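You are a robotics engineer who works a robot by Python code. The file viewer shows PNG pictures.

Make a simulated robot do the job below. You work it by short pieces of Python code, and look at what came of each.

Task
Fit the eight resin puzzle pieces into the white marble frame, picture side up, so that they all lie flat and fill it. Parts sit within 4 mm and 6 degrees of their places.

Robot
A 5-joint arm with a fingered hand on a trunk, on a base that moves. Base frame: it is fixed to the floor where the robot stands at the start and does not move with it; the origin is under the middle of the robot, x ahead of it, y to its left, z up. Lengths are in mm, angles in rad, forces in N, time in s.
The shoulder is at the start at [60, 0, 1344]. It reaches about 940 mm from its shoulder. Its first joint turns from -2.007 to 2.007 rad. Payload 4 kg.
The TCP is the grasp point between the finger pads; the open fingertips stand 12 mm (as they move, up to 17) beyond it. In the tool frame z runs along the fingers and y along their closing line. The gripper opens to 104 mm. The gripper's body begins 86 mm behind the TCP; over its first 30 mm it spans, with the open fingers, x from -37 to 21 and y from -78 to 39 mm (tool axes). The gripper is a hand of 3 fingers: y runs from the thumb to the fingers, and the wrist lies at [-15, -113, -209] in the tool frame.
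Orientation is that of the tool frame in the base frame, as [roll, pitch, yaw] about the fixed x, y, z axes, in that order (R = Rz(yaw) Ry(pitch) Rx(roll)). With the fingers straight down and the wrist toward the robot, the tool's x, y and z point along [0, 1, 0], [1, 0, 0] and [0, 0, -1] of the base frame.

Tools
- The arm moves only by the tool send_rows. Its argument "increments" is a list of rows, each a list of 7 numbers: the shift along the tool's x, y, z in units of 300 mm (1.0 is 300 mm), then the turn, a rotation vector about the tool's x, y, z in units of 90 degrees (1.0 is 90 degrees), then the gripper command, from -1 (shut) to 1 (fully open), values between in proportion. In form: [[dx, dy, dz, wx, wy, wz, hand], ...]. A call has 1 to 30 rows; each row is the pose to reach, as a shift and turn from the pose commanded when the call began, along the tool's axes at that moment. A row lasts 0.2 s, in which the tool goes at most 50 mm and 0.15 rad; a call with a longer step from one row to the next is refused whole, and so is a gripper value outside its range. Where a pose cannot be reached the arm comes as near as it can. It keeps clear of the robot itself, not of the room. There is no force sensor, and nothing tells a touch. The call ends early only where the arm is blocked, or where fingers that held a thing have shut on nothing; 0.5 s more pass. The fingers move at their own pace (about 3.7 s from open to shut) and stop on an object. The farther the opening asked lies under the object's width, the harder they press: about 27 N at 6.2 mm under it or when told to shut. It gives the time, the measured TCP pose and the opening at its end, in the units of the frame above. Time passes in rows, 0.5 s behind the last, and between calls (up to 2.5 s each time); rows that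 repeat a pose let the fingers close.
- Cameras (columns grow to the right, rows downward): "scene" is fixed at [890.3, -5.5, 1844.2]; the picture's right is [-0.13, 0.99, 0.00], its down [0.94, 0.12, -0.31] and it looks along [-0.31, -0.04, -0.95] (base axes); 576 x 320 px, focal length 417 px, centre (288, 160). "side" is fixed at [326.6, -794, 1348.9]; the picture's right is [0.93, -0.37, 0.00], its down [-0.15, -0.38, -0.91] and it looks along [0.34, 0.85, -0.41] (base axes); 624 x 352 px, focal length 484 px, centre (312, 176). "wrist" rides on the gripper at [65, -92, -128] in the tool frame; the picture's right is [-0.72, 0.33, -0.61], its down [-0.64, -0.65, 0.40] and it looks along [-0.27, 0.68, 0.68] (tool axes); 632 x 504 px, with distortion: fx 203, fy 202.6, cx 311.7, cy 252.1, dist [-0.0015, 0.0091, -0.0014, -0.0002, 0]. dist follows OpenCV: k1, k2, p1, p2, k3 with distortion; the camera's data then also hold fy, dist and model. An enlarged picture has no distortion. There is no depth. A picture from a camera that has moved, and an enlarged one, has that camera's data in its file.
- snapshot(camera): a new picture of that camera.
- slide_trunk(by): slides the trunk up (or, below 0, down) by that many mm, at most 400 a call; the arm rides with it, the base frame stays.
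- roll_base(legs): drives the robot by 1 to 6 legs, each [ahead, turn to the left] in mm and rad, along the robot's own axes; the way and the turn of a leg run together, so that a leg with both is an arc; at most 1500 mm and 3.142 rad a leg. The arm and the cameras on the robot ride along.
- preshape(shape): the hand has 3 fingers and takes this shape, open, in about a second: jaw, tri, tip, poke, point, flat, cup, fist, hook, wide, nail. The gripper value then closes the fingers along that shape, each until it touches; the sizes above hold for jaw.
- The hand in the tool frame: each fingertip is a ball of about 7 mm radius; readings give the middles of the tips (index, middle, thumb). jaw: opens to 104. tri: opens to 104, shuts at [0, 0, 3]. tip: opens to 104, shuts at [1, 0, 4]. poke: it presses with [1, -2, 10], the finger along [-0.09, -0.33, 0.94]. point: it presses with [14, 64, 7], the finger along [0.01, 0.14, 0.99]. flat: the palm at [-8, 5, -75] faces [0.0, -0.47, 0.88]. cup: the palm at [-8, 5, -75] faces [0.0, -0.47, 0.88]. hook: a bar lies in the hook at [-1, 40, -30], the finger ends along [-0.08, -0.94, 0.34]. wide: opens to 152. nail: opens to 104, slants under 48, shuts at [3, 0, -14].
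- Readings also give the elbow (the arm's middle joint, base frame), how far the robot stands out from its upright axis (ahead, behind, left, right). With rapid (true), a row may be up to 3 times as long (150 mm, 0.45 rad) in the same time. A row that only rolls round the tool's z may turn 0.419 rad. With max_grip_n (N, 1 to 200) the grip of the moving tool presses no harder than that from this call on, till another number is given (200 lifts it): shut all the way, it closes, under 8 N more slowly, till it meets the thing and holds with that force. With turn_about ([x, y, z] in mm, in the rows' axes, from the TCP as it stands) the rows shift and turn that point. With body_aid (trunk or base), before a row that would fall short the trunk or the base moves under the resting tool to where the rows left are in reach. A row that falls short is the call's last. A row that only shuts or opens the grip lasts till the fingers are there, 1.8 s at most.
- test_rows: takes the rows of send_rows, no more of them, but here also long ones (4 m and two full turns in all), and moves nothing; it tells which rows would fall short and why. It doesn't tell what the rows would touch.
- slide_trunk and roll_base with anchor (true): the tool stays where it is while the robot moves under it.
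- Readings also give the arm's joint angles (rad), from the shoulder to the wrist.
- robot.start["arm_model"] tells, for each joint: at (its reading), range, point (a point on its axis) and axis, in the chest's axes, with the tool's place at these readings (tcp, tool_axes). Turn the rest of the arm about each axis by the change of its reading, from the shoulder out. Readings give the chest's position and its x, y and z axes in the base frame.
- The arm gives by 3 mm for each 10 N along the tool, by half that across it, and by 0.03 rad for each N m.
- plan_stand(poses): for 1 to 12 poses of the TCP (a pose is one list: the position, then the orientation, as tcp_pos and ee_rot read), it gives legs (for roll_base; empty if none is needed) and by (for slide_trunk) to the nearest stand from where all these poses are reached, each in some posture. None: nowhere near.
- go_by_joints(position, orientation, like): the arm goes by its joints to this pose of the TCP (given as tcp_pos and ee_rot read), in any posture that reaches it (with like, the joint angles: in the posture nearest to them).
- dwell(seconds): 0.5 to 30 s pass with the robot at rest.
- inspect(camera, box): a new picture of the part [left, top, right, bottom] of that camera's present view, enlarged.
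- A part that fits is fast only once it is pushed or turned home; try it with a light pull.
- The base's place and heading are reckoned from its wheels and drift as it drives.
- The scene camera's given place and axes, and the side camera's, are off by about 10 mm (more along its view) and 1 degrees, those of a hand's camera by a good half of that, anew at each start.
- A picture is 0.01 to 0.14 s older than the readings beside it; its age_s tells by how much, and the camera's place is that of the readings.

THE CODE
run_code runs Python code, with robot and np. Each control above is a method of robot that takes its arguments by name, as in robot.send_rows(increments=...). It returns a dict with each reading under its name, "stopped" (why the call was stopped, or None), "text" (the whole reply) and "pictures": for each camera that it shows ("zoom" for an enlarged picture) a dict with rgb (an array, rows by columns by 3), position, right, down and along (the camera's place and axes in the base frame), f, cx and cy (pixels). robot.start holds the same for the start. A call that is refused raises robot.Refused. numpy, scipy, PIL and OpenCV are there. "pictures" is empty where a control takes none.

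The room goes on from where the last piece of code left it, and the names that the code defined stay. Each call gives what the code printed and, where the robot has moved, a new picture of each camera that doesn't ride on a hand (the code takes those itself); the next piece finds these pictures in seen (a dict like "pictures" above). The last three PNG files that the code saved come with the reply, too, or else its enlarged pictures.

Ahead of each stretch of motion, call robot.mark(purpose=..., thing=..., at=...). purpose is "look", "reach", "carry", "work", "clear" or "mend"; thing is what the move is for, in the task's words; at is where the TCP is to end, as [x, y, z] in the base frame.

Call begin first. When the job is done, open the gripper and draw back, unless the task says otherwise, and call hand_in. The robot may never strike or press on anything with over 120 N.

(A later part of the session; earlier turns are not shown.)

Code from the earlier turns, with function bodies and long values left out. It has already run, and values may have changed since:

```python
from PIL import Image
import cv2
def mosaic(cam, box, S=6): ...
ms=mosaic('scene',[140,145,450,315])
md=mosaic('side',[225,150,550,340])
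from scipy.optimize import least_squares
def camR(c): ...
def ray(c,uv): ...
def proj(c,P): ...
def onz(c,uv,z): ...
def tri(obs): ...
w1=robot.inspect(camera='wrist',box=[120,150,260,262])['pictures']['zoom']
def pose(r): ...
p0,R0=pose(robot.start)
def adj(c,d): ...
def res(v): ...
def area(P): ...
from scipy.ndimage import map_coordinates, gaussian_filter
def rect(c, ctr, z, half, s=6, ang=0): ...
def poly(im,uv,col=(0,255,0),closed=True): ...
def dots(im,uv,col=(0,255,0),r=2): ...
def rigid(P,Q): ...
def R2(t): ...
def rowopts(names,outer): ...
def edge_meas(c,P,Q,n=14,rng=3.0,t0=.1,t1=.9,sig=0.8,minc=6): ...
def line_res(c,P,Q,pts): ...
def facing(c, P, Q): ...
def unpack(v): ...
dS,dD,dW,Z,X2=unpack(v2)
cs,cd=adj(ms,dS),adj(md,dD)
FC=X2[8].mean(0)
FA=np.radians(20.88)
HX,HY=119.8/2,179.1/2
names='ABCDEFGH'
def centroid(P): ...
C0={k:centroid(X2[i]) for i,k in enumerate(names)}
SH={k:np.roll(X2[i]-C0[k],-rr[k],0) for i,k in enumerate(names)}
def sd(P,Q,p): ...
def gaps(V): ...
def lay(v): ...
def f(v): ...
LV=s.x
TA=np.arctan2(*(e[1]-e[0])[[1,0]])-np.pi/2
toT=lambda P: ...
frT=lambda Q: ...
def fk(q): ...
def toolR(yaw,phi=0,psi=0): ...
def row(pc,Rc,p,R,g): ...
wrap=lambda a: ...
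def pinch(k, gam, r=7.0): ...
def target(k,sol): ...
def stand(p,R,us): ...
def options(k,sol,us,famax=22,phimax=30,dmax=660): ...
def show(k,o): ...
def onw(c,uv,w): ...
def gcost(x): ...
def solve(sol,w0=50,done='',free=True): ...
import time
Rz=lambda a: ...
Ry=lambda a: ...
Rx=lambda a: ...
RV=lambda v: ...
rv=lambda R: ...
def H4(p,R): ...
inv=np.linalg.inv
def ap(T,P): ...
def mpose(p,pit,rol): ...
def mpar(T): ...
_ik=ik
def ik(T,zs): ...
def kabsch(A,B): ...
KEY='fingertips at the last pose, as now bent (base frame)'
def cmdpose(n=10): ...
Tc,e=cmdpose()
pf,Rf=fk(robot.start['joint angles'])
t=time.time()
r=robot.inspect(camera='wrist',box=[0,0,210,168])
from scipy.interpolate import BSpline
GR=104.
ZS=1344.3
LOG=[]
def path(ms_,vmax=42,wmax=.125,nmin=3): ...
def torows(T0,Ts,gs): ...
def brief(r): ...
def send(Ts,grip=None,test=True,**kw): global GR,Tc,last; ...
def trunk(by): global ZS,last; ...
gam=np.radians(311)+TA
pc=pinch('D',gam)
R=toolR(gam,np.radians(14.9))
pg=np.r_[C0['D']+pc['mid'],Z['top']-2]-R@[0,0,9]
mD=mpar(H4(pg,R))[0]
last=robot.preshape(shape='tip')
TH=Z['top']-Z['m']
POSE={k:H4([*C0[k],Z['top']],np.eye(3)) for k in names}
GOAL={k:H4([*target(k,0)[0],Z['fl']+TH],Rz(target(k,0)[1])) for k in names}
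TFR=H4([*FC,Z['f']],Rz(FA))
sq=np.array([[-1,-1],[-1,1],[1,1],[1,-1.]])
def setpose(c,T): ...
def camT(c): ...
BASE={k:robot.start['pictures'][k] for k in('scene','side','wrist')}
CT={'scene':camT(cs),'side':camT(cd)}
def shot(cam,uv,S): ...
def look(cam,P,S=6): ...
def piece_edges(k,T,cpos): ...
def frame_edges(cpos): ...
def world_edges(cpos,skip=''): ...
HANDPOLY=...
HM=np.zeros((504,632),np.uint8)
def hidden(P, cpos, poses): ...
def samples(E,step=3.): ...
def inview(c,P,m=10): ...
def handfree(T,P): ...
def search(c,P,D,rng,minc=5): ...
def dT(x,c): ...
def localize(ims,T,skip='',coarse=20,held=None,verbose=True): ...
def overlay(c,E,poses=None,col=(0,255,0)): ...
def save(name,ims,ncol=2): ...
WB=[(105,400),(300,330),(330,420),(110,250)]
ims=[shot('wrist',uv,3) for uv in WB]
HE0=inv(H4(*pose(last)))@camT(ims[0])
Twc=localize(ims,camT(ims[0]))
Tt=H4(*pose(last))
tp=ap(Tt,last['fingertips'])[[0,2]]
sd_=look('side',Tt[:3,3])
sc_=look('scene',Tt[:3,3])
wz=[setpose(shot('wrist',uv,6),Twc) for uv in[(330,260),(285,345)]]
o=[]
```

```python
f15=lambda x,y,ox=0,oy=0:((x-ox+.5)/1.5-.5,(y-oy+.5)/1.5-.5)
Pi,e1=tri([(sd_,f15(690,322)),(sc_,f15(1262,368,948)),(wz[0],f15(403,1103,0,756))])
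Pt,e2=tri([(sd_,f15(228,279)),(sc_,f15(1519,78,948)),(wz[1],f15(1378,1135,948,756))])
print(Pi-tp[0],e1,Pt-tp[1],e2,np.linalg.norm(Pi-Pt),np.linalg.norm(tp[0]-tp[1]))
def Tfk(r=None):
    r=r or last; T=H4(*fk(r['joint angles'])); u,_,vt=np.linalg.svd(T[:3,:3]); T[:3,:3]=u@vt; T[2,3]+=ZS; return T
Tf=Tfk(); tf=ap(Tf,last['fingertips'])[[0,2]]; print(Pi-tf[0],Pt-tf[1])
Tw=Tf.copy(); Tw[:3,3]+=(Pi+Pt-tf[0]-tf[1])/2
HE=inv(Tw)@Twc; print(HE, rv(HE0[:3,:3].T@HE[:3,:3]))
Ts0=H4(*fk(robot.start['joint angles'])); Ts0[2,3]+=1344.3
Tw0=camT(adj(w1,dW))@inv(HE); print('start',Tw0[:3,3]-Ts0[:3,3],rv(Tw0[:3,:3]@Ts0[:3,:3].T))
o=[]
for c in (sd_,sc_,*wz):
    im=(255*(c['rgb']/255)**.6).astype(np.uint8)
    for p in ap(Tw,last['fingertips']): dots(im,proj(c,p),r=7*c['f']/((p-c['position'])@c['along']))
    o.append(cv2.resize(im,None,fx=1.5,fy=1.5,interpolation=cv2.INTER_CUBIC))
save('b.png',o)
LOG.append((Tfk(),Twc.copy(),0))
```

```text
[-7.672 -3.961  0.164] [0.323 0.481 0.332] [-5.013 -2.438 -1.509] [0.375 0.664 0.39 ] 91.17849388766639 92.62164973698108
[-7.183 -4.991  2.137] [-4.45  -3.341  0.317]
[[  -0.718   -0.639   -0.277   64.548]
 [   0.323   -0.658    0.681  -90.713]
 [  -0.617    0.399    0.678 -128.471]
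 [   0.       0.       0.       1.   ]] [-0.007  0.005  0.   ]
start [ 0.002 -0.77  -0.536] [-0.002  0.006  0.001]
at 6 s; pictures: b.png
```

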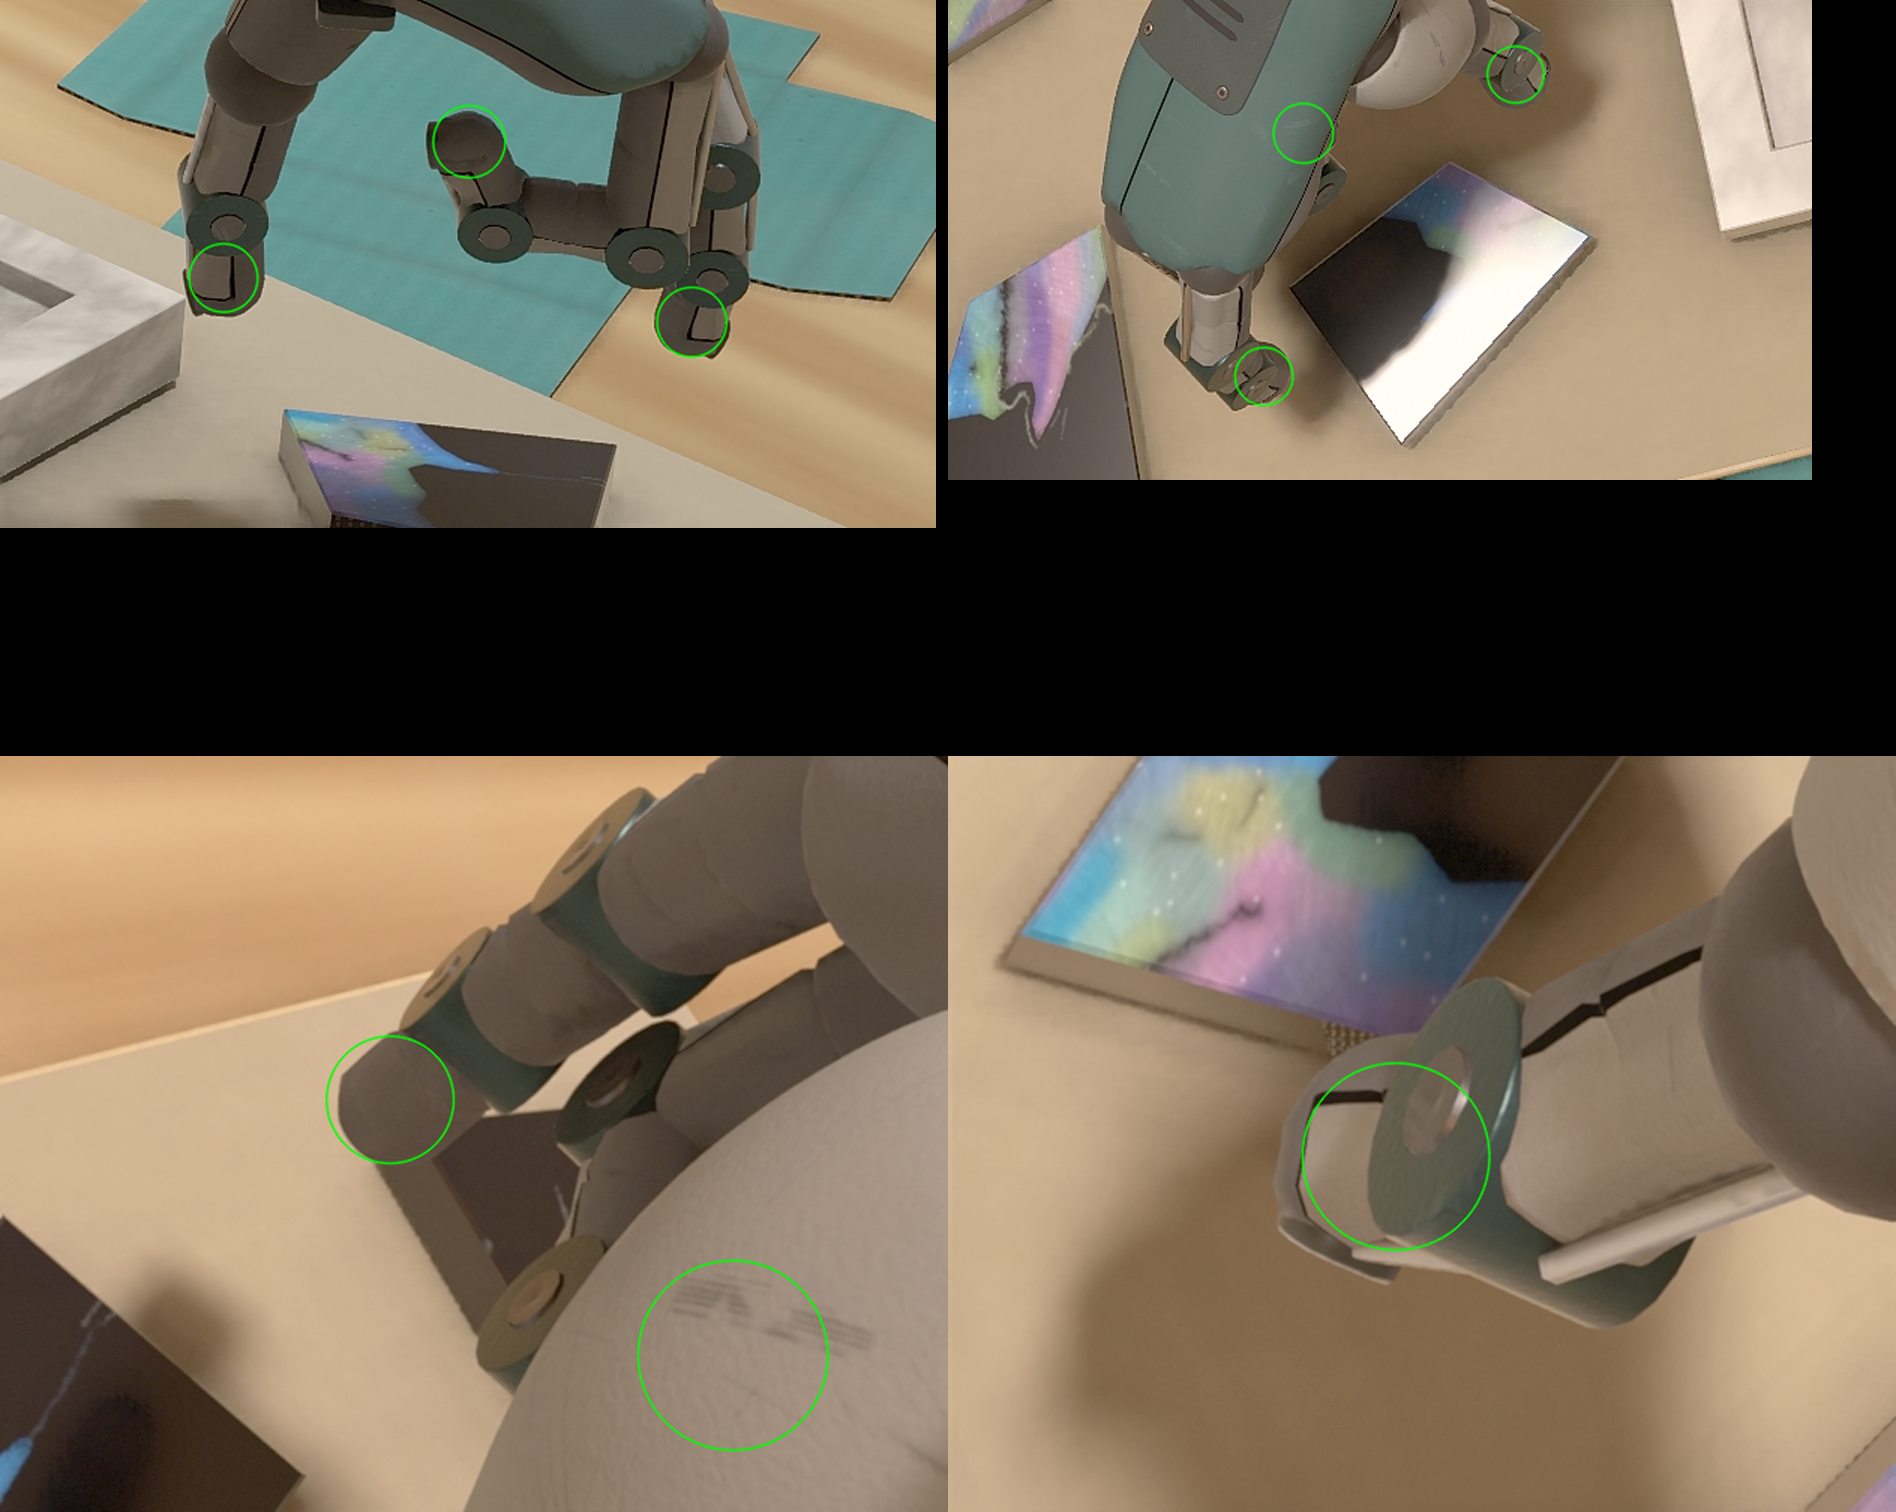

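```python
SC=1.0117; c0=np.array([400,-198,1022.])
def scl(T): T=T.copy(); T[:3,3]=c0+(T[:3,3]-c0)*SC; return T
for k in names:
    SH[k]=SH[k]*SC; POSE[k]=scl(POSE[k]); GOAL[k]=scl(GOAL[k]); C0[k]=POSE[k][:2,3].copy()
for i in range(8): LV[3*i:3*i+2]*=SC
Z={k:c0[2]+(z-c0[2])*SC for k,z in Z.items()}; TH*=SC; HX*=SC; HY*=SC; TFR=scl(TFR); FC=TFR[:2,3].copy()
CT={k:scl(T) for k,T in CT.items()}; cs=setpose(ms,CT['scene']); cd=setpose(md,CT['side']); POSE0={k:T.copy() for k,T in POSE.items()}
OH=np.array([153.65/2,213.3/2])*SC
def frame_edges(cpos):
    q=ap(inv(TFR),cpos); E=[]; O=sq*OH; I=sq*[HX,HY]; dz=Z['fl']-Z['f']
    for j in range(4):
        E.append((np.r_[O[j],0],np.r_[O[(j+1)%4],0],1))
        if not facing({'position':q},I[j],I[(j+1)%4]): E+=[(np.r_[I[j],0],np.r_[I[(j+1)%4],0],1),(np.r_[I[j],dz],np.r_[I[(j+1)%4],dz],.3)]
    return E
Twc=scl(Twc); Tw=scl(Tw); HE=inv(Tw)@Twc; LOG=[(Tfk(),Twc.copy(),0)]
TWR=Twc@inv(HE)@inv(Tfk()); print(TWR,Z,TH)
TIPM=np.array([.3,.15,3.1]); PSI=.011
def grasp_pose(k,g,dz=-2.0,flip=False,TWR_=None):
    W=TWR if TWR_ is None else TWR_
    gam=np.radians(g)+TA; yaw=np.arctan2(POSE[k][1,0],POSE[k][0,0]); pc=pinch(k,gam-yaw,7.5)
    def mk(ph):
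        R=toolR(gam,ph,-PSI); return H4(ap(POSE[k],[*pc['mid'],dz])-R@TIPM,R)
    s=least_squares(lambda x:mpar(inv(W)@mk(x[0]))[1],[0.]); T=mk(s.x[0])
    return T,mpar(inv(W)@T)[0],np.degrees(s.x[0]),pc
Tg,mg,ph,pc=grasp_pose('D',311); print(ph,pc,ap(Tg,last['fingertips']))
send(path([mg+[0,0,20,0,0],mg],vmax=14))
def fix(WB,coarse=3,skip='',held=None,S=3,T0=None):
    global Twc,TWR,ims
    ims=[shot('wrist',uv,S) for uv in WB]; T0=TWR@Tfk()@HE if T0 is None else T0
    Twc=localize(ims,T0,skip,coarse,held); a,b=Twc@inv(HE),T0@inv(HE); print(' vision-pred',a[:3,3]-b[:3,3],rv(a[:3,:3]@b[:3,:3].T))
    TWR=a@inv(Tfk()); LOG.append((Tfk(),Twc.copy(),STAND))
    return [overlay(setpose(i,Twc),world_edges(Twc[:3,3],skip),{k:POSE[k] for k in names if k not in skip}) for i in ims]
STAND=0
def tipview(cam,g=.6):
    Tw=Twc@inv(HE); c=look(cam,Tw[:3,3]); im=(255*(c['rgb']/255)**g).astype(np.uint8)
    for p,r_ in zip(ap(Tw,last['fingertips'])[[0,2]],(7,8)): dots(im,proj(c,p),r=r_*c['f']/((p-c['position'])@c['along']))
    return im
o=fix([(105,330),(300,300),(330,420)])
Tw=Twc@inv(HE); print('err',Tw[:3,3]-Tg[:3,3],'tips in piece',ap(inv(POSE['D'])@Tw,last['fingertips'])[[0,2]])
save('a.png',o+[tipview('side'),tipview('scene')],3)
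```

```text
[[ 1.     0.    -0.    -0.932]
 [ 0.     1.     0.    -3.672]
 [-0.     0.     1.    -0.073]
 [ 0.     0.     0.     1.   ]] {'top': np.float64(857.9080776946727), 'dec': np.float64(857.4588370114949), 'f': np.float64(868.7997233823914), 'm': np.float64(846.1035328657405), 'fl': np.float64(862.3087695856316)} 11.804544828932174
15.351892934106875 {'f': array([ 30.416, -20.854]), 't': array([-32.694,  18.473]), 'fa': np.float64(12.624436199726265), 'mg': np.float64(18.464741654962975), 'J': [np.int64(3), np.int64(1)], 'w': np.float64(59.360063111993824), 'mid': array([-1.139, -1.191])} [[ 871.041 -173.487  855.447]
 [ 816.916 -166.143  902.471]
 [ 792.107 -125.036  856.331]]
{'stopped': None, 't': 7.8, 'tcp_pos': [828.9, -148.3, 860.9], 'gripper_width': 77.3, 'fingertips': [[0.3, 45.9, 4.1], [-8.7, -3.4, -47.7], [0.2, -46.7, 2.1]], 'joint angles': [0.225, 1.41, 0.0, 0.782, 0.0, 0.246, 0.421], 'robot x, y, heading': [-1.9, 1.5, 0.003], 'chest position': [-0.4, 0.6, 1215.8]}
 fk-cmd [-2.063 -0.549  0.598] [-0.002 -0.    -0.   ]
 coarse [ 1. -1.  0.] -0.3
 coarse [0. 0. 0.] 0.0
 localize n 189 med 0.22 inl 0.9
 vision-pred [-1.039  0.44  -2.03 ] [-0.     0.006 -0.   ]
err [-3.102 -0.108 -1.431] tips in piece [[ 34.714 -25.283  -4.057]
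 [-44.209  23.177  -2.848]]
at 8 s; pictures: scene, side, a.png
```

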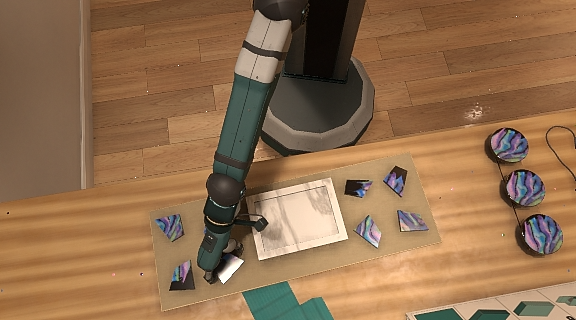

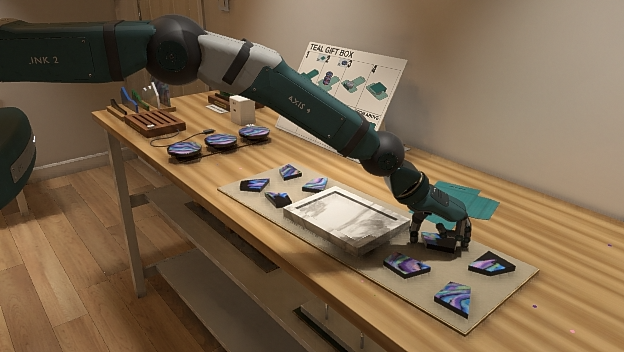

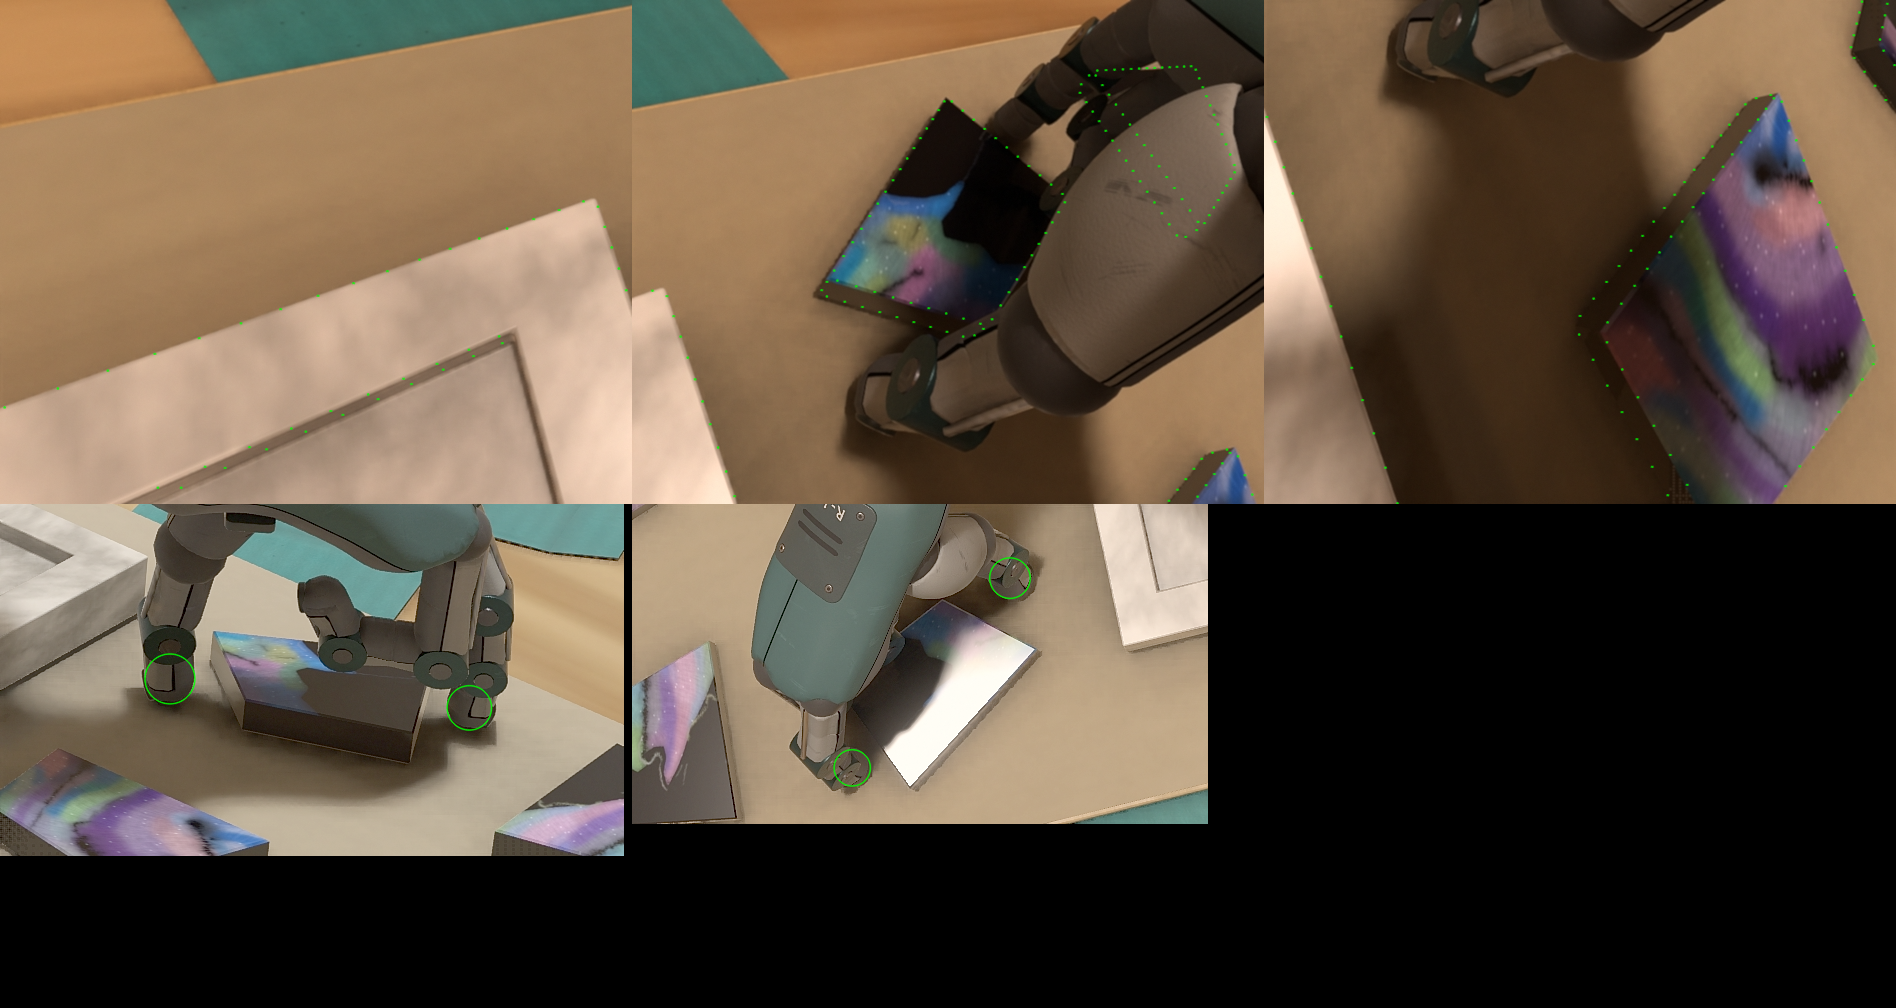

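```python
def cmd_for(m):  # command that should give the actual pose m, keeping the present offset between command and joints
    return np.asarray(m)+mpar(Tc)[0]-mpar(Tfk())[0]
Tg,mg,ph,pc=grasp_pose('D',311); m=cmd_for(mg); T1=mpose(m[:3],m[3],m[4])
send([T1,T1],grip=[68,0],max_grip_n=8)
def fitpiece(k,T,cams,others=None,flat=False,rngs=(9,5,3,3),wrist=(),tips=None):
    E=[samples(piece_edges(k,T,c['position']),2.) for c in cams]
    for rng in rngs:
        M=[]; ctr=T[:3,3]
        for i,(c,(P,D,W)) in enumerate(zip(cams,E)):
            Pw=ap(T,P); o=inview(c,Pw)&~hidden(Pw,c['position'],others or {})
            if i in wrist: o&=handfree(camT(c),Pw)
            o=np.where(o)[0]
            if len(o)<3: continue
            q,n,g=search(c,Pw[o],D[o]@T[:3,:3].T,rng); M.append((c,Pw[o][g],q[g],n[g],W[o][g]))
        pri=np.array([.1,.1,1e3,1e5,1e5,3] if flat else [.1,.1,.1,3,3,3])
        s=least_squares(lambda x:np.concatenate([((proj(c,ap(dT(x,ctr),p))-q)*n).sum(1)*w for c,p,q,n,w in M]+[x*pri]),np.zeros(6),loss='cauchy',f_scale=rng/6,x_scale=[1,1,1,.03,.03,.03])
        T=dT(s.x,ctr)@T
    print(' fit',k,[len(m[1]) for m in M],'med',np.median(abs(s.fun)).round(2),'inl',(abs(s.fun)<1).mean().round(2))
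    return T
def pov(c,k,T,g=.7):
    c=dict(c); c['rgb']=(255*(c['rgb']/255)**g).astype(np.uint8)
    return overlay(c,[(ap(T,a),ap(T,b),w) for a,b,w in piece_edges(k,T,c['position'])])
def diff(T,G): return 'd(frame axes)',(T[:3,3]-G[:3,3])@Rz(FA),'deg',np.degrees(rv(T[:3,:3]@G[:3,:3].T))@Rz(FA)
cams=[look('side',POSE['D'][:3,3]),look('scene',POSE['D'][:3,3])]
Tp=fitpiece('D',POSE['D'],cams); print(*diff(Tp,POSE['D']))
save('a.png',[pov(c,'D',Tp) for c in cams])
```

```text
{'stopped': None, 't': 9.7, 'tcp_pos': [833.1, -146.8, 861.6], 'gripper_width': 54.9, 'fingertips': [[-0.2, 31.7, 4.4], [-8.4, -3.7, -52.0], [-0.2, -38.6, 2.5]], 'joint angles': [0.223, 1.421, 0.0, 0.757, 0.0, 0.264, 0.422], 'robot x, y, heading': [-1.9, 1.5, 0.003], 'chest position': [-0.3, 0.6, 1215.7]}
 fk-cmd [-3.064  0.498 -0.757] [ 0.006 -0.003  0.   ]
 fit D [76, 44] med 0.13 inl 0.84
d(frame axes) [ 1.104 -0.879  0.869] deg [0.107 0.383 0.34 ]
at 10 s; pictures: scene, side, a.png
```

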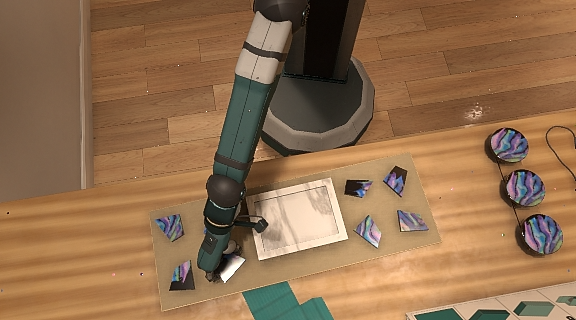

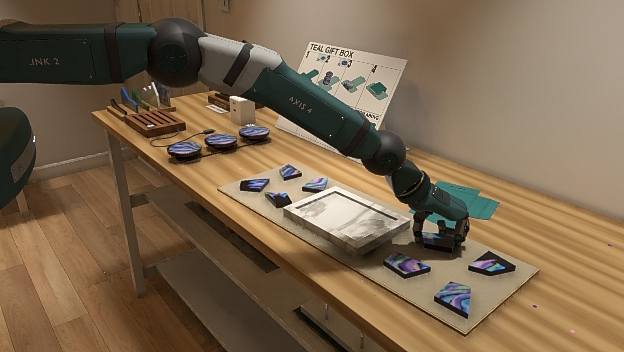

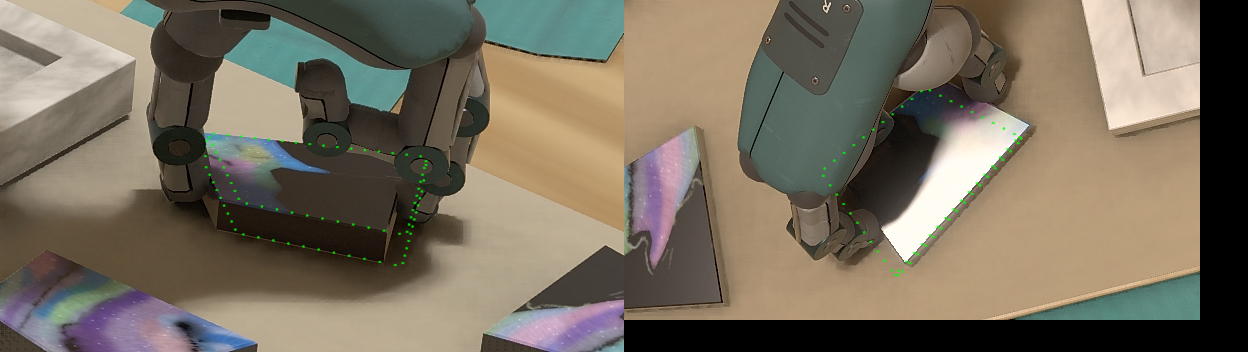

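```python
RS=4; RH=60
_g=(np.arange(2*RH*RS)+.5)/RS-RH; GRID=np.dstack([*np.meshgrid(_g,-_g),np.zeros((len(_g),)*2)])
def rectp(c,T):
    uv=proj(c,ap(T,GRID)).astype(np.float32); return cv2.remap(c['rgb'],uv[...,0],uv[...,1],cv2.INTER_CUBIC)
def feat(im):
    a=np.sqrt(im.astype(np.float32)+4); return cv2.GaussianBlur(a,(0,0),1.0)
TEX={k:feat(rectp(cd if k=='D' else cs,POSE0[k])) for k in names}
def inset(k,p): V=SH[k]; return -np.max([sd(V[j],V[(j+1)%4],p) for j in range(4)],0)
PH=16
PAT={k:[(i,j) for i in range(0,480,14) for j in range(0,480,14) if inset(k,GRID[i,j,:2])>5.5 and TEX[k][i-PH:i+PH+1,j-PH:j+PH+1].std((0,1)).mean()>.35] for k in names}
def texmatch(k,c,T,rng,thr=.8):
    im=feat(rectp(c,T)); r=int(rng*RS); out=[]
    for i,j in PAT[k]:
        if min(i,j)<PH+r or max(i,j)>479-PH-r: continue
        m=cv2.matchTemplate(im[i-PH-r:i+PH+r+1,j-PH-r:j+PH+r+1],TEX[k][i-PH:i+PH+1,j-PH:j+PH+1],cv2.TM_CCOEFF_NORMED)
        a,b=np.unravel_index(m.argmax(),m.shape)
        if m[a,b]<thr or m[a,b]>.99999 and im[i,j].sum()<7 or min(a,b)<1 or max(a,b)>2*r-1: continue
        g=np.array([m[a,b+1]-m[a,b-1],m[a+1,b]-m[a-1,b]])/2; xy=(m[a+1,b+1]+m[a-1,b-1]-m[a+1,b-1]-m[a-1,b+1])/4
        Hs=-np.array([[m[a,b+1]+m[a,b-1]-2*m[a,b],xy],[xy,m[a+1,b]+m[a-1,b]-2*m[a,b]]]); ev,V=np.linalg.eigh(Hs)
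        if ev[0]<=1e-5: continue
        d=np.linalg.solve(Hs,g)
        if abs(d).max()>1.5: continue
        d=(d+[b-r,a-r])/RS*[1,-1]; Wm=(np.sqrt(ev/ev[1])[:,None]*V.T)*[1,-1]
        out.append((GRID[i,j],proj(c,ap(T,GRID[i,j]+[*d,0])),Wm))
    return [np.array(x) for x in zip(*out)] if len(out)>2 else None
def texres(c,T,m):
    Ti=inv(T); o=ap(Ti,c['position']); d=ray(c,m[1])@Ti[:3,:3].T; q=o-d*(o[2]/d[:,2])[:,None]
    return np.einsum('nij,nj->ni',m[2],(q-m[0])[:,:2]).ravel()*3
def fitpiece(k,T,cams,others=None,flat=False,wrist=(),coarse=9,prior=None,verbose=True):
    T0=T.copy()
    for tr,rng in ([(coarse,0),(3,0)] if coarse else [])+[(2,6),(1.5,3),(1,3)]:
        M=[];TM=[]; ctr=T[:3,3]
        for i,c in enumerate(cams):
            m=texmatch(k,c,T,tr)
            if m: TM.append((c,m))
            if not rng: continue
            P,D,W=samples(piece_edges(k,T,c['position']),2.)
            Pw=ap(T,P); o=inview(c,Pw)&~hidden(Pw,c['position'],others or {})
            if i in wrist: o&=handfree(camT(c),Pw)
            o=np.where(o)[0]
            if len(o)<3: continue
            q,n,g=search(c,Pw[o],D[o]@T[:3,:3].T,rng); M.append((c,Pw[o][g],q[g],n[g],W[o][g]))
        pri=np.array([.1,.1,1e3,1e5,1e5,3] if flat else ([.1,.1,.1,3,3,3] if rng else [.1,.1,1.5,30,30,3]))
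        def f(x):
            d=dT(x,ctr); r=np.concatenate([((proj(c,ap(d,p))-q)*n).sum(1)*w for c,p,q,n,w in M]+[texres(c,d@T,m) for c,m in TM]+[[0]])
            fs_=max(rng/6,tr/3,.5); f.r=r
            return np.r_[np.sign(r)*fs_*np.sqrt(np.log1p((r/fs_)**2)),x*pri]
        s=least_squares(f,np.zeros(6),x_scale=[1,1,1,.03,.03,.03]); T=dT(s.x,ctr)@T
    if verbose:
        sg=np.sqrt(np.diag(inv(s.jac.T@s.jac)))*.5
        print(' fit',k,'edges',[len(m[1]) for m in M],'tex',[len(m[1][0]) for m in TM],'med',np.median(abs(f.r)).round(2),'inl',(abs(f.r)<1).mean().round(2),'sd',sg[:3].round(2),np.degrees(sg[3:]).round(2))
    return T
o=fix([(105,330),(300,300),(330,420),(105,420)],skip='D')
wp=setpose(shot('wrist',(305,300),4.5),Twc)
Tp=fitpiece('D',POSE['D'],cams); print(*diff(Tp,POSE['D']))
Tp1=fitpiece('D',POSE['D'],[wp],wrist=[0]); print(*diff(Tp1,POSE['D']))
Tp=fitpiece('D',Tp,cams+[wp],wrist=[2],coarse=0); print(*diff(Tp,POSE['D']))
INH=HE@inv(Twc)@Tp; print('tips in piece',ap(inv(INH),last['fingertips'])[[0,2]],inset('D',ap(inv(INH),last['fingertips'])[[0,2],:2]))
save('a.png',[pov(c,'D',Tp) for c in cams+[wp]],3)
```

```text
coarse [-1.  1.  0.] 0.0
 coarse [1. 0. 0.] 0.40000000000000013
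 localize n 187 med 0.16 inl 0.95
 vision-pred [ 0.565 -0.228  0.552] [-0.001 -0.003 -0.001]
 fit D edges [115, 73] tex [56, 8] med 0.38 inl 0.79 sd [0.03 0.03 0.03] [0.09 0.12 0.07]
d(frame axes) [-2.243  3.831  0.853] deg [-0.655  0.986  0.384]
 fit D edges [67] tex [53] med 0.32 inl 0.85 sd [0.18 0.14 0.37] [0.2  0.23 0.07]
d(frame axes) [-4.243  7.486  6.951] deg [4.164 2.215 0.208]
 fit D edges [116, 87, 39] tex [56, 8, 52] med 0.49 inl 0.71 sd [0.03 0.03 0.02] [0.08 0.1  0.07]
d(frame axes) [-2.407  3.805  0.937] deg [-0.418  1.453  0.864]
tips in piece [[ 28.519 -20.223  -4.643]
 [-30.892  17.401  -3.908]] [-5.699 -5.445]
at 10 s; pictures: a.png
```

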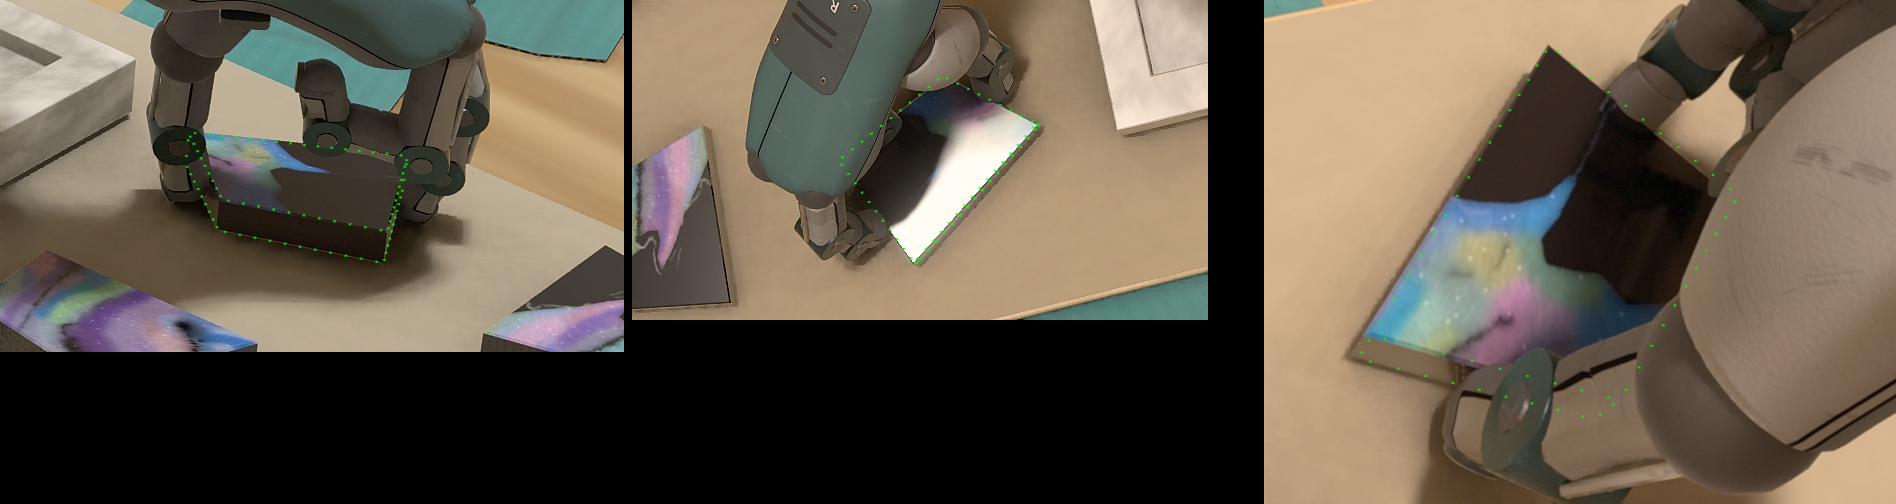

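```python
cor=[]
for k in 'ABCEFGH':
    m=texmatch(k,cd,POSE0[k],3)
    for p,uv,Wm in zip(*m): cor.append((proj(cs,ap(POSE0[k],p)),uv,Wm))
ua,ub,Wc=[np.array(x) for x in zip(*cor)]
def tres(a,b,z): return np.einsum('nij,nj->ni',Wc,(onz(a,ua,z)-onz(b,ub,z))[:,:2]).ravel()*3
s=least_squares(lambda x:tres(cs,cd,x[0]),[Z['top']],loss='cauchy',f_scale=.5); print(s.x-Z['top'],s.x-Z['dec'],np.median(abs(s.fun)))
def pe(V,q,bv,th):
    E=[]; fc=[facing({'position':q},V[j],V[(j+1)%4]) for j in range(4)]
    for j in range(4):
        P,Q=V[j],V[(j+1)%4]; e=(Q-P)/np.linalg.norm(Q-P); n=np.array([-e[1],e[0]])
        if fc[j]: E+=[(np.r_[P,-bv],np.r_[Q,-bv],1),(np.r_[P,-th],np.r_[Q,-th],.4)]
        elif q[2]>-(q[:2]-P)@n: E.append((np.r_[P,-bv],np.r_[Q,-bv],1))
        else: E.append((np.r_[P-n*bv,0],np.r_[Q-n*bv,0],1))
        if fc[j]!=fc[j-1]: E.append((np.r_[P,-1],np.r_[P,-th+1],1))
    return E
# joint refit: side camera, shapes, heights
x0=np.r_[np.zeros(6),s.x[0],s.x[0]-Z['dec'],s.x[0]-Z['m'],np.array([SH[k] for k in names]).ravel(),np.zeros(4),OH,HX,HY]
def model(x):
    cams=[cs,adj(cd,x[:6])]; out=[]; TF=dT(np.r_[x[73:76],0,0,x[76]],TFR[:3,3])@TFR
    for ci,c in enumerate(cams):
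        for i,k in enumerate(names):
            o=np.r_[C0[k],x[6]]
            out+=[(c,a+o,b+o,w*(0 if ci==0 and (w<1 or a[2]!=b[2]) else 1)) for a,b,w in pe(x[9+8*i:17+8*i].reshape(4,2),[cs,cd][ci]['position']-o,x[7],x[8])]
        O=sq*x[77:79];I=sq*x[79:81];q=ap(inv(TFR),c['position'])
        for j in range(4):
            out.append((c,ap(TF,[*O[j],0]),ap(TF,[*O[(j+1)%4],0]),1))
            if not facing({'position':q},I[j],I[(j+1)%4]): out.append((c,ap(TF,[*I[j],0]),ap(TF,[*I[(j+1)%4],0]),1))
    return cams,out
x=x0.copy()
for it in range(2):
    Ms=[edge_meas(c,a,b,n=max(3,int(np.linalg.norm(a-b)/4)),rng=2.5,minc=10) for c,a,b,w in model(x)[1]]
    def f(x):
        cams,E=model(x); return np.concatenate([line_res(c,a,b,p)*w for (c,a,b,w),p in zip(E,Ms)]+[tres(*cams,x[6])*.5,(x-x0)*.3,x[:3]*3])
    s=least_squares(f,x,loss='soft_l1',f_scale=.4,x_scale='jac',max_nfev=12); x=s.x
    print(np.median(abs(s.fun)),x[:9],x[73:],abs(x-x0)[9:73].max())
xfit=x
```

```text
[0.272] [0.721] 0.23694443514279037
0.05908422442064268 [  0.016  -0.127   0.227   0.      0.     -0.    858.514   0.663  12.086] [  0.034  -0.045   0.339  -0.     77.693 107.867  60.469  90.604] 0.5245954643330037
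0.05978021401168672 [  0.016  -0.124   0.209   0.      0.     -0.    858.508   0.662  12.105] [  0.036  -0.051   0.333  -0.     77.693 107.867  60.47   90.614] 0.42624309665835725
at 10 s; pictures: none, as the robot has not moved
```

```python
x=xfit; cd=adj(cd,x[:6]); CT['side']=camT(cd); BV=x[7]; TH=x[8]
Z.update(top=x[6],dec=x[6]-BV,m=x[6]-TH,f=Z['f']+x[75],fl=Z['fl']+x[75]); TFR=dT(np.r_[x[73:76],0,0,x[76]],TFR[:3,3])@TFR; FC=TFR[:2,3].copy(); FA+=x[76]; OH=x[77:79]; HX,HY=x[79:81]
for i,k in enumerate(names): SH[k]=x[9+8*i:17+8*i].reshape(4,2); POSE[k][2,3]=POSE0[k][2,3]=Z['top']
def piece_edges(k,T,cpos): return pe(SH[k],ap(inv(T),cpos),BV,TH)
def f(v):
    a,b=gaps(lay(v)); return np.r_[a-v[24],b-v[25]]
LV=least_squares(f,LV).x; print(LV[24:],gaps(lay(LV)))
GOAL={k:H4([*target(k,0)[0],Z['fl']+TH],Rz(target(k,0)[1])) for k in names}; print([round(np.degrees(target(k,0)[1]),2) for k in names])
TEX={k:feat(rectp(cd if k=='D' else cs,POSE0[k])) for k in names}
HM=np.zeros((504,632),np.uint8); cv2.fillPoly(HM,[np.array([(632,225),(575,235),(380,195),(335,222),(318,255),(335,280),(326,314),(278,326),(272,365),(345,362),(405,322),(445,385),(512,425),(530,504),(632,504)],np.int32)],1)
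Twc=localize(ims,Twc,'D',0); TWR=Twc@inv(HE)@inv(Tfk()); wp=setpose(wp,Twc); cams[0]=setpose(cams[0],CT['side'])
Tp=fitpiece('D',POSE['D'],cams); print(*diff(Tp,POSE['D']))
Tp1=fitpiece('D',Tp,[wp],wrist=[0],coarse=0); print(*diff(Tp1,POSE['D']))
Tp=fitpiece('D',Tp,cams+[wp],wrist=[2],coarse=0); print(*diff(Tp,POSE['D']))
INH=HE@inv(Twc)@Tp; print('tips in piece',ap(inv(INH),last['fingertips'])[[0,2]],inset('D',ap(inv(INH),last['fingertips'])[[0,2],:2]))
save('a.png',[pov(c,'D',Tp) for c in cams+[wp]],3)
```

```text
[1.179 0.805] (array([1.102, 1.177, 1.109, 1.23 , 1.2  , 1.147, 1.125, 1.307, 1.11 , 1.259, 1.307, 1.056, 1.446, 1.329, 1.099, 1.072, 1.093, 1.279, 1.   , 1.126]), array([0.747, 0.612, 0.869, 0.826, 1.086, 0.771, 0.744, 0.778, 0.97 , 1.007, 0.775, 1.235, 0.682, 0.771, 0.71 , 0.703, 0.778, 0.839, 1.104, 0.523, 0.749,
       0.653, 0.684, 0.715]))
[np.float64(-19.92), np.float64(-95.02), np.float64(-169.85), np.float64(-114.98), np.float64(-64.99), np.float64(40.06), np.float64(150.13), np.float64(99.89)]
 localize n 161 med 0.1 inl 1.0
 fit D edges [113, 74] tex [54, 10] med 0.27 inl 0.8 sd [0.03 0.03 0.03] [0.1  0.1  0.07]
d(frame axes) [-2.207  3.888  0.666] deg [ 0.025 -0.205  0.352]
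 fit D edges [100] tex [53] med 0.22 inl 0.98 sd [0.11 0.08 0.22] [0.14 0.15 0.04]
d(frame axes) [-2.748  5.418  3.089] deg [1.487 0.702 0.019]
 fit D edges [82, 91, 88] tex [54, 10, 53] med 0.26 inl 0.9 sd [0.02 0.02 0.02] [0.07 0.06 0.05]
d(frame axes) [-2.092  3.969  0.532] deg [ 0.449 -0.371  0.535]
tips in piece [[ 28.388 -20.361  -4.248]
 [-31.275  16.855  -3.227]] [-5.658 -5.63 ]
at 10 s; pictures: a.png
```

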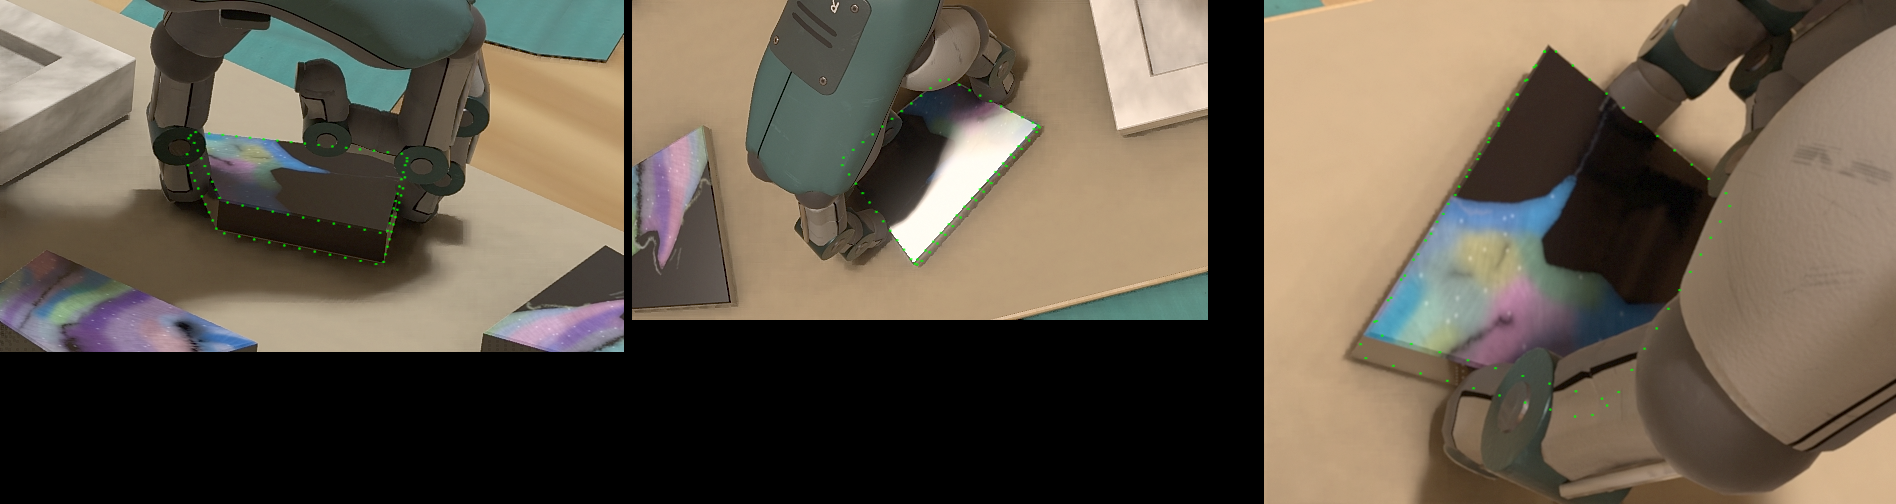

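```python
def baseT(W=None):
    W=TWR if W is None else W
    # planar part of the world<-robot transform, anchored at the tool
    yaw=np.arctan2(W[1,0]-W[0,1],W[0,0]+W[1,1]); p=Tfk()[:3,3]; q=ap(W,p)
    return np.r_[toT(q[:2]-R2(yaw)@p[:2]),wrap(yaw-TA)]
def Wof(b,dz=0): return H4([*frT(b[:2]),dz],Rz(b[2]+TA))
def drive(b,legs,n=1):
    b=np.array(b,float); o=[]
    for s_,t in legs:
        for i in range(n):
            b=b+np.r_[s_/n*np.sinc(t/n/2/np.pi)*np.array([np.cos(b[2]+t/n/2),np.sin(b[2]+t/n/2)]),t/n]; o.append(b)
    return b if n==1 else np.array(o)
def picks(k,b,gs):
    for g in gs:
        T,m,ph,pc=grasp_pose(k,g,TWR_=Wof(b)); Tq=GOAL[k]@inv(POSE[k])@T
        print(' ',k,g,'ph %.1f fa %.1f mg %.1f w %.1f'%(ph,pc['fa'],pc['mg'],pc['w']),'LTRB'[pc['J'][0]],ik(inv(Wof(b))@T,ZS).round(2),'place',np.round(stand(Tq[:3,3],Tq[:3,:3],-410)))
b0=baseT(); print(b0,np.degrees(b0[2]))
Tq=GOAL['D']@inv(INH)
for ub_ in(-410,-430,-450):
    s=least_squares(lambda x:[drive(b0,[x])[0]-ub_,500*mpar(inv(Wof(drive(b0,[x])))@Tq)[1]],[380,-1]); b=drive(b0,[s.x])
    print(s.x,b,np.degrees(b[2]),ik(inv(Wof(b))@Tq,ZS)); picks('E',b,[50,54,58,62,350,356])
```

```text
[-670.531  204.496   -0.297] -17.02776571858903
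[408.239  -1.078] [-410.     -84.031   -1.375] -78.81009430695033 [ -1.971   1.075   1.469   1.298  -2.733 565.062]
  E 50 ph -7.4 fa 20.4 mg 2.7 w 54.8 T [ -2.08   0.83   2.23  -0.58  -0.21 373.63] place [-25. 298.  96.   0.]
  E 54 ph -10.3 fa 15.3 mg 5.6 w 54.2 T [ -2.09   0.83   2.23  -0.59  -0.29 372.96] place [-24. 297.  96.   0.]
  E 58 ph -13.3 fa 13.6 mg 8.4 w 54.0 T [ -2.1    0.83   2.23  -0.61  -0.37 371.62] place [-24. 295.  96.   0.]
  E 62 ph -16.5 fa 18.7 mg 11.0 w 54.2 T [ -2.1    0.84   2.24  -0.64  -0.45 369.61] place [-23. 292.  97.   0.]
  E 350 ph 53.1 fa 13.4 mg 10.7 w 41.6 R [ -2.01   1.15   2.3   -1.38   1.14 351.88] place [-29. 207.  92.   0.]
  E 356 ph 40.7 fa 21.4 mg 7.2 w 42.6 R [ -2.01   1.02   2.31  -1.12   0.95 347.21] place [-28. 231.  92.   0.]
[414.803  -1.217] [-430.    -102.098   -1.514] -86.74198094162351 [ -2.109   1.149   1.297   1.396  -2.733 598.111]
  E 50 ph -7.7 fa 20.4 mg 2.7 w 54.8 T [ -2.21   0.85   2.12  -0.5   -0.22 404.87] place [-25. 300.  99.   0.]
  E 54 ph -10.6 fa 15.3 mg 5.6 w 54.2 T [ -2.22   0.85   2.12  -0.51  -0.3  404.07] place [-25. 299. 100.   0.]
  E 58 ph -13.7 fa 13.6 mg 8.4 w 54.0 T [ -2.23   0.85   2.13  -0.53  -0.38 402.56] place [-24. 297. 100.   0.]
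  E 62 ph -16.9 fa 18.7 mg 11.0 w 54.2 T [ -2.23   0.86   2.13  -0.56  -0.46 400.35] place [-24. 293. 101.   0.]
  E 350 ph 52.7 fa 13.4 mg 10.7 w 41.6 R [ -2.15   1.13   2.22  -1.27   1.13 376.79] place [-29. 208.  93.   0.]
  E 356 ph 40.4 fa 21.4 mg 7.2 w 42.6 R [ -2.15   1.01   2.22  -1.02   0.95 375.01] place [-29. 232.  93.   0.]
[425.481  -1.358] [-450.    -121.464   -1.655] -94.81089086235158 [ -2.25    1.24    1.094   1.507  -2.733 631.516]
  E 50 ph -8.0 fa 20.4 mg 2.7 w 54.8 T [ -2.35   0.88   2.    -0.41  -0.23 436.75] place [-25. 301. 102.   0.]
  E 54 ph -10.9 fa 15.3 mg 5.6 w 54.2 T [ -2.35   0.88   2.01  -0.43  -0.31 435.83] place [-25. 300. 103.   0.]
  E 58 ph -14.0 fa 13.6 mg 8.4 w 54.0 T [ -2.36   0.89   2.01  -0.45  -0.39 434.17] place [-25. 298. 104.   0.]
  E 62 ph -17.3 fa 18.7 mg 11.0 w 54.2 T [ -2.37   0.89   2.02  -0.48  -0.47 431.76] place [-24. 294. 104.   0.]
  E 350 ph 52.3 fa 13.4 mg 10.7 w 41.6 R [ -2.29   1.12   2.12  -1.17   1.13 403.4 ] place [-29. 209.  94.   0.]
  E 356 ph 40.2 fa 21.4 mg 7.2 w 42.6 R [ -2.29   1.02   2.12  -0.92   0.94 404.08] place [-29. 233.  95.   0.]
at 10 s; pictures: none, as the robot has not moved
```

```python
from scipy.optimize import minimize
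def clear(B):
    B=np.atleast_2d(B); c,s_=np.cos(B[:,2]),np.sin(B[:,2]); f=lambda x,y:(B[:,0]+c*x-s_*y,B[:,1]+s_*x+c*y)
    wh=[f(x,y) for x in(-80,80) for y in(-326,326)]; co=[f(x,y) for x in(-210,-20) for y in(-150,150)]
    return np.c_[-40-np.max([B[:,0]+295]+[p[0] for p in wh],0),-165-np.max([p[0] for p in co],0),np.min([B[:,1]-295]+[p[1] for p in wh],0)+835]
def planbase(b0,Tq,u=None,h=None,nl=2,seed=0,hw=1.):
    g=np.random.default_rng(seed); best=None
    def cost(x):
        L=x.reshape(-1,2)*[300,1]; b=drive(b0,L)
        return np.sqrt(x**2+1e-3).sum()+.2*(x**2).sum()+(0 if u is None else ((b[0]-u)/10)**2)+(0 if h is None else hw*((b[2]-np.radians(h))/.05)**2)
    cons=[dict(type='eq',fun=lambda x:10*mpar(inv(Wof(drive(b0,x.reshape(-1,2)*[300,1])))@Tq)[1]),
          dict(type='ineq',fun=lambda x:(clear(drive(b0,x.reshape(-1,2)*[300,1],5)).ravel()-28)/100),
          dict(type='ineq',fun=lambda x:1.88-abs(ik(inv(Wof(drive(b0,x.reshape(-1,2)*[300,1])))@Tq,ZS)[0]))]
    for t in range(8):
        s=minimize(cost,g.normal(size=2*nl)*.5,constraints=cons,method='SLSQP')
        if s.success and(best is None or s.fun<best.fun): best=s
    L=best.x.reshape(-1,2)*[300,1]; b=drive(b0,L)
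    print('legs',L.round(3).tolist(),'-> base',b[:2].round(),np.degrees(b[2]).round(1),'clear',clear(drive(b0,L,10)).min(0).round(),'q',ik(inv(Wof(b))@Tq,ZS).round(2))
    return L,b
L,b1=planbase(b0,Tq,u=-430,h=-58); picks('E',b1,[56,58,60,62])
mh=mpar(Tc)[0]; pq=ap(inv(TWR),Tq[:3,3])
robot.mark(purpose='carry',thing='resin puzzle piece',at=[float(a) for a in Tq[:3,3]])
Ts=path([mh+[0,0,25,0,0],mh+[-15,5,75,0.1,-.2],[pq[0],pq[1],950,np.pi/2,-1.6]])
def lowest(k,Ts):
    V=np.r_[np.c_[SH[k],np.zeros(4)],np.c_[SH[k],np.full(4,-TH)]]
    return np.array([[ap(TWR@T@INH,V)[:,2].min()-Z['m'],(TWR@T@HE)[2,3]-Z['m'],*toT((TWR@T)[:2,3]),ik(T,ZS)[5]] for T in Ts]).round().T
print(lowest('D',Ts))
send(Ts)
Image.fromarray(robot.snapshot(camera='wrist')['pictures']['wrist']['rgb']).save('a.png')
```

```text
legs [[100.006, -0.649], [288.166, -0.065]] -> base [-430.  -92.] -57.9 clear [ 71. 148. 448.] q [ -1.61   1.07   1.47   1.3   -2.73 564.73]
  E 56 ph -11.8 fa 12.8 mg 7.0 w 54.1 T [ -1.73   0.83   2.23  -0.6   -0.33 372.06] place [-24. 296.  96.   0.]
  E 58 ph -13.3 fa 13.6 mg 8.4 w 54.0 T [ -1.73   0.83   2.23  -0.61  -0.37 371.31] place [-24. 295.  96.   0.]
  E 60 ph -14.9 fa 16.2 mg 9.7 w 54.1 T [ -1.73   0.83   2.24  -0.63  -0.41 370.39] place [-24. 294.  96.   0.]
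  E 62 ph -16.5 fa 18.7 mg 11.0 w 54.2 T [ -1.74   0.84   2.24  -0.64  -0.45 369.31] place [-23. 292.  96.   0.]
[[  14.   41.   55.   58.   59.   60.   61.   61.   61.   62.   62.   62.   62.   63.   63.   64.   65.   66.   67.   68.   69.   70.   70.]
 [ 167.  195.  212.  216.  219.  221.  223.  224.  226.  228.  231.  233.  235.  238.  241.  244.  247.  250.  253.  256.  259.  261.  262.]
 [  85.   81.   74.   68.   62.   55.   49.   43.   37.   31.   25.   19.   13.    7.    1.   -5.  -10.  -16.  -22.  -28.  -34.  -37.  -39.]
 [-180. -177. -169. -157. -144. -132. -119. -107.  -94.  -81.  -69.  -56.  -44.  -31.  -19.   -6.    6.   19.   31.   43.   56.   64.   67.]
 [ 672.  668.  666.  663.  661.  658.  656.  653.  650.  647.  644.  641.  637.  633.  630.  626.  622.  617.  613.  609.  604.  602.  601.]]
{'stopped': None, 't': 14.8, 'tcp_pos': [642.7, 53.2, 950.4], 'gripper_width': 51.3, 'fingertips': [[-0.1, 30.4, 4.4], [-9.6, -2.3, -58.6], [0.2, -36.9, 2.9]], 'joint angles': [-0.152, 0.962, 0.0, 1.29, 0.0, 0.894, -1.599], 'robot x, y, heading': [-1.9, 1.5, 0.003], 'chest position': [0.0, 0.7, 1215.7]}
 fk-cmd [-2.062 -0.226 -1.826] [-0.     0.004 -0.002]
at 15 s; pictures: scene, side, a.png
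```

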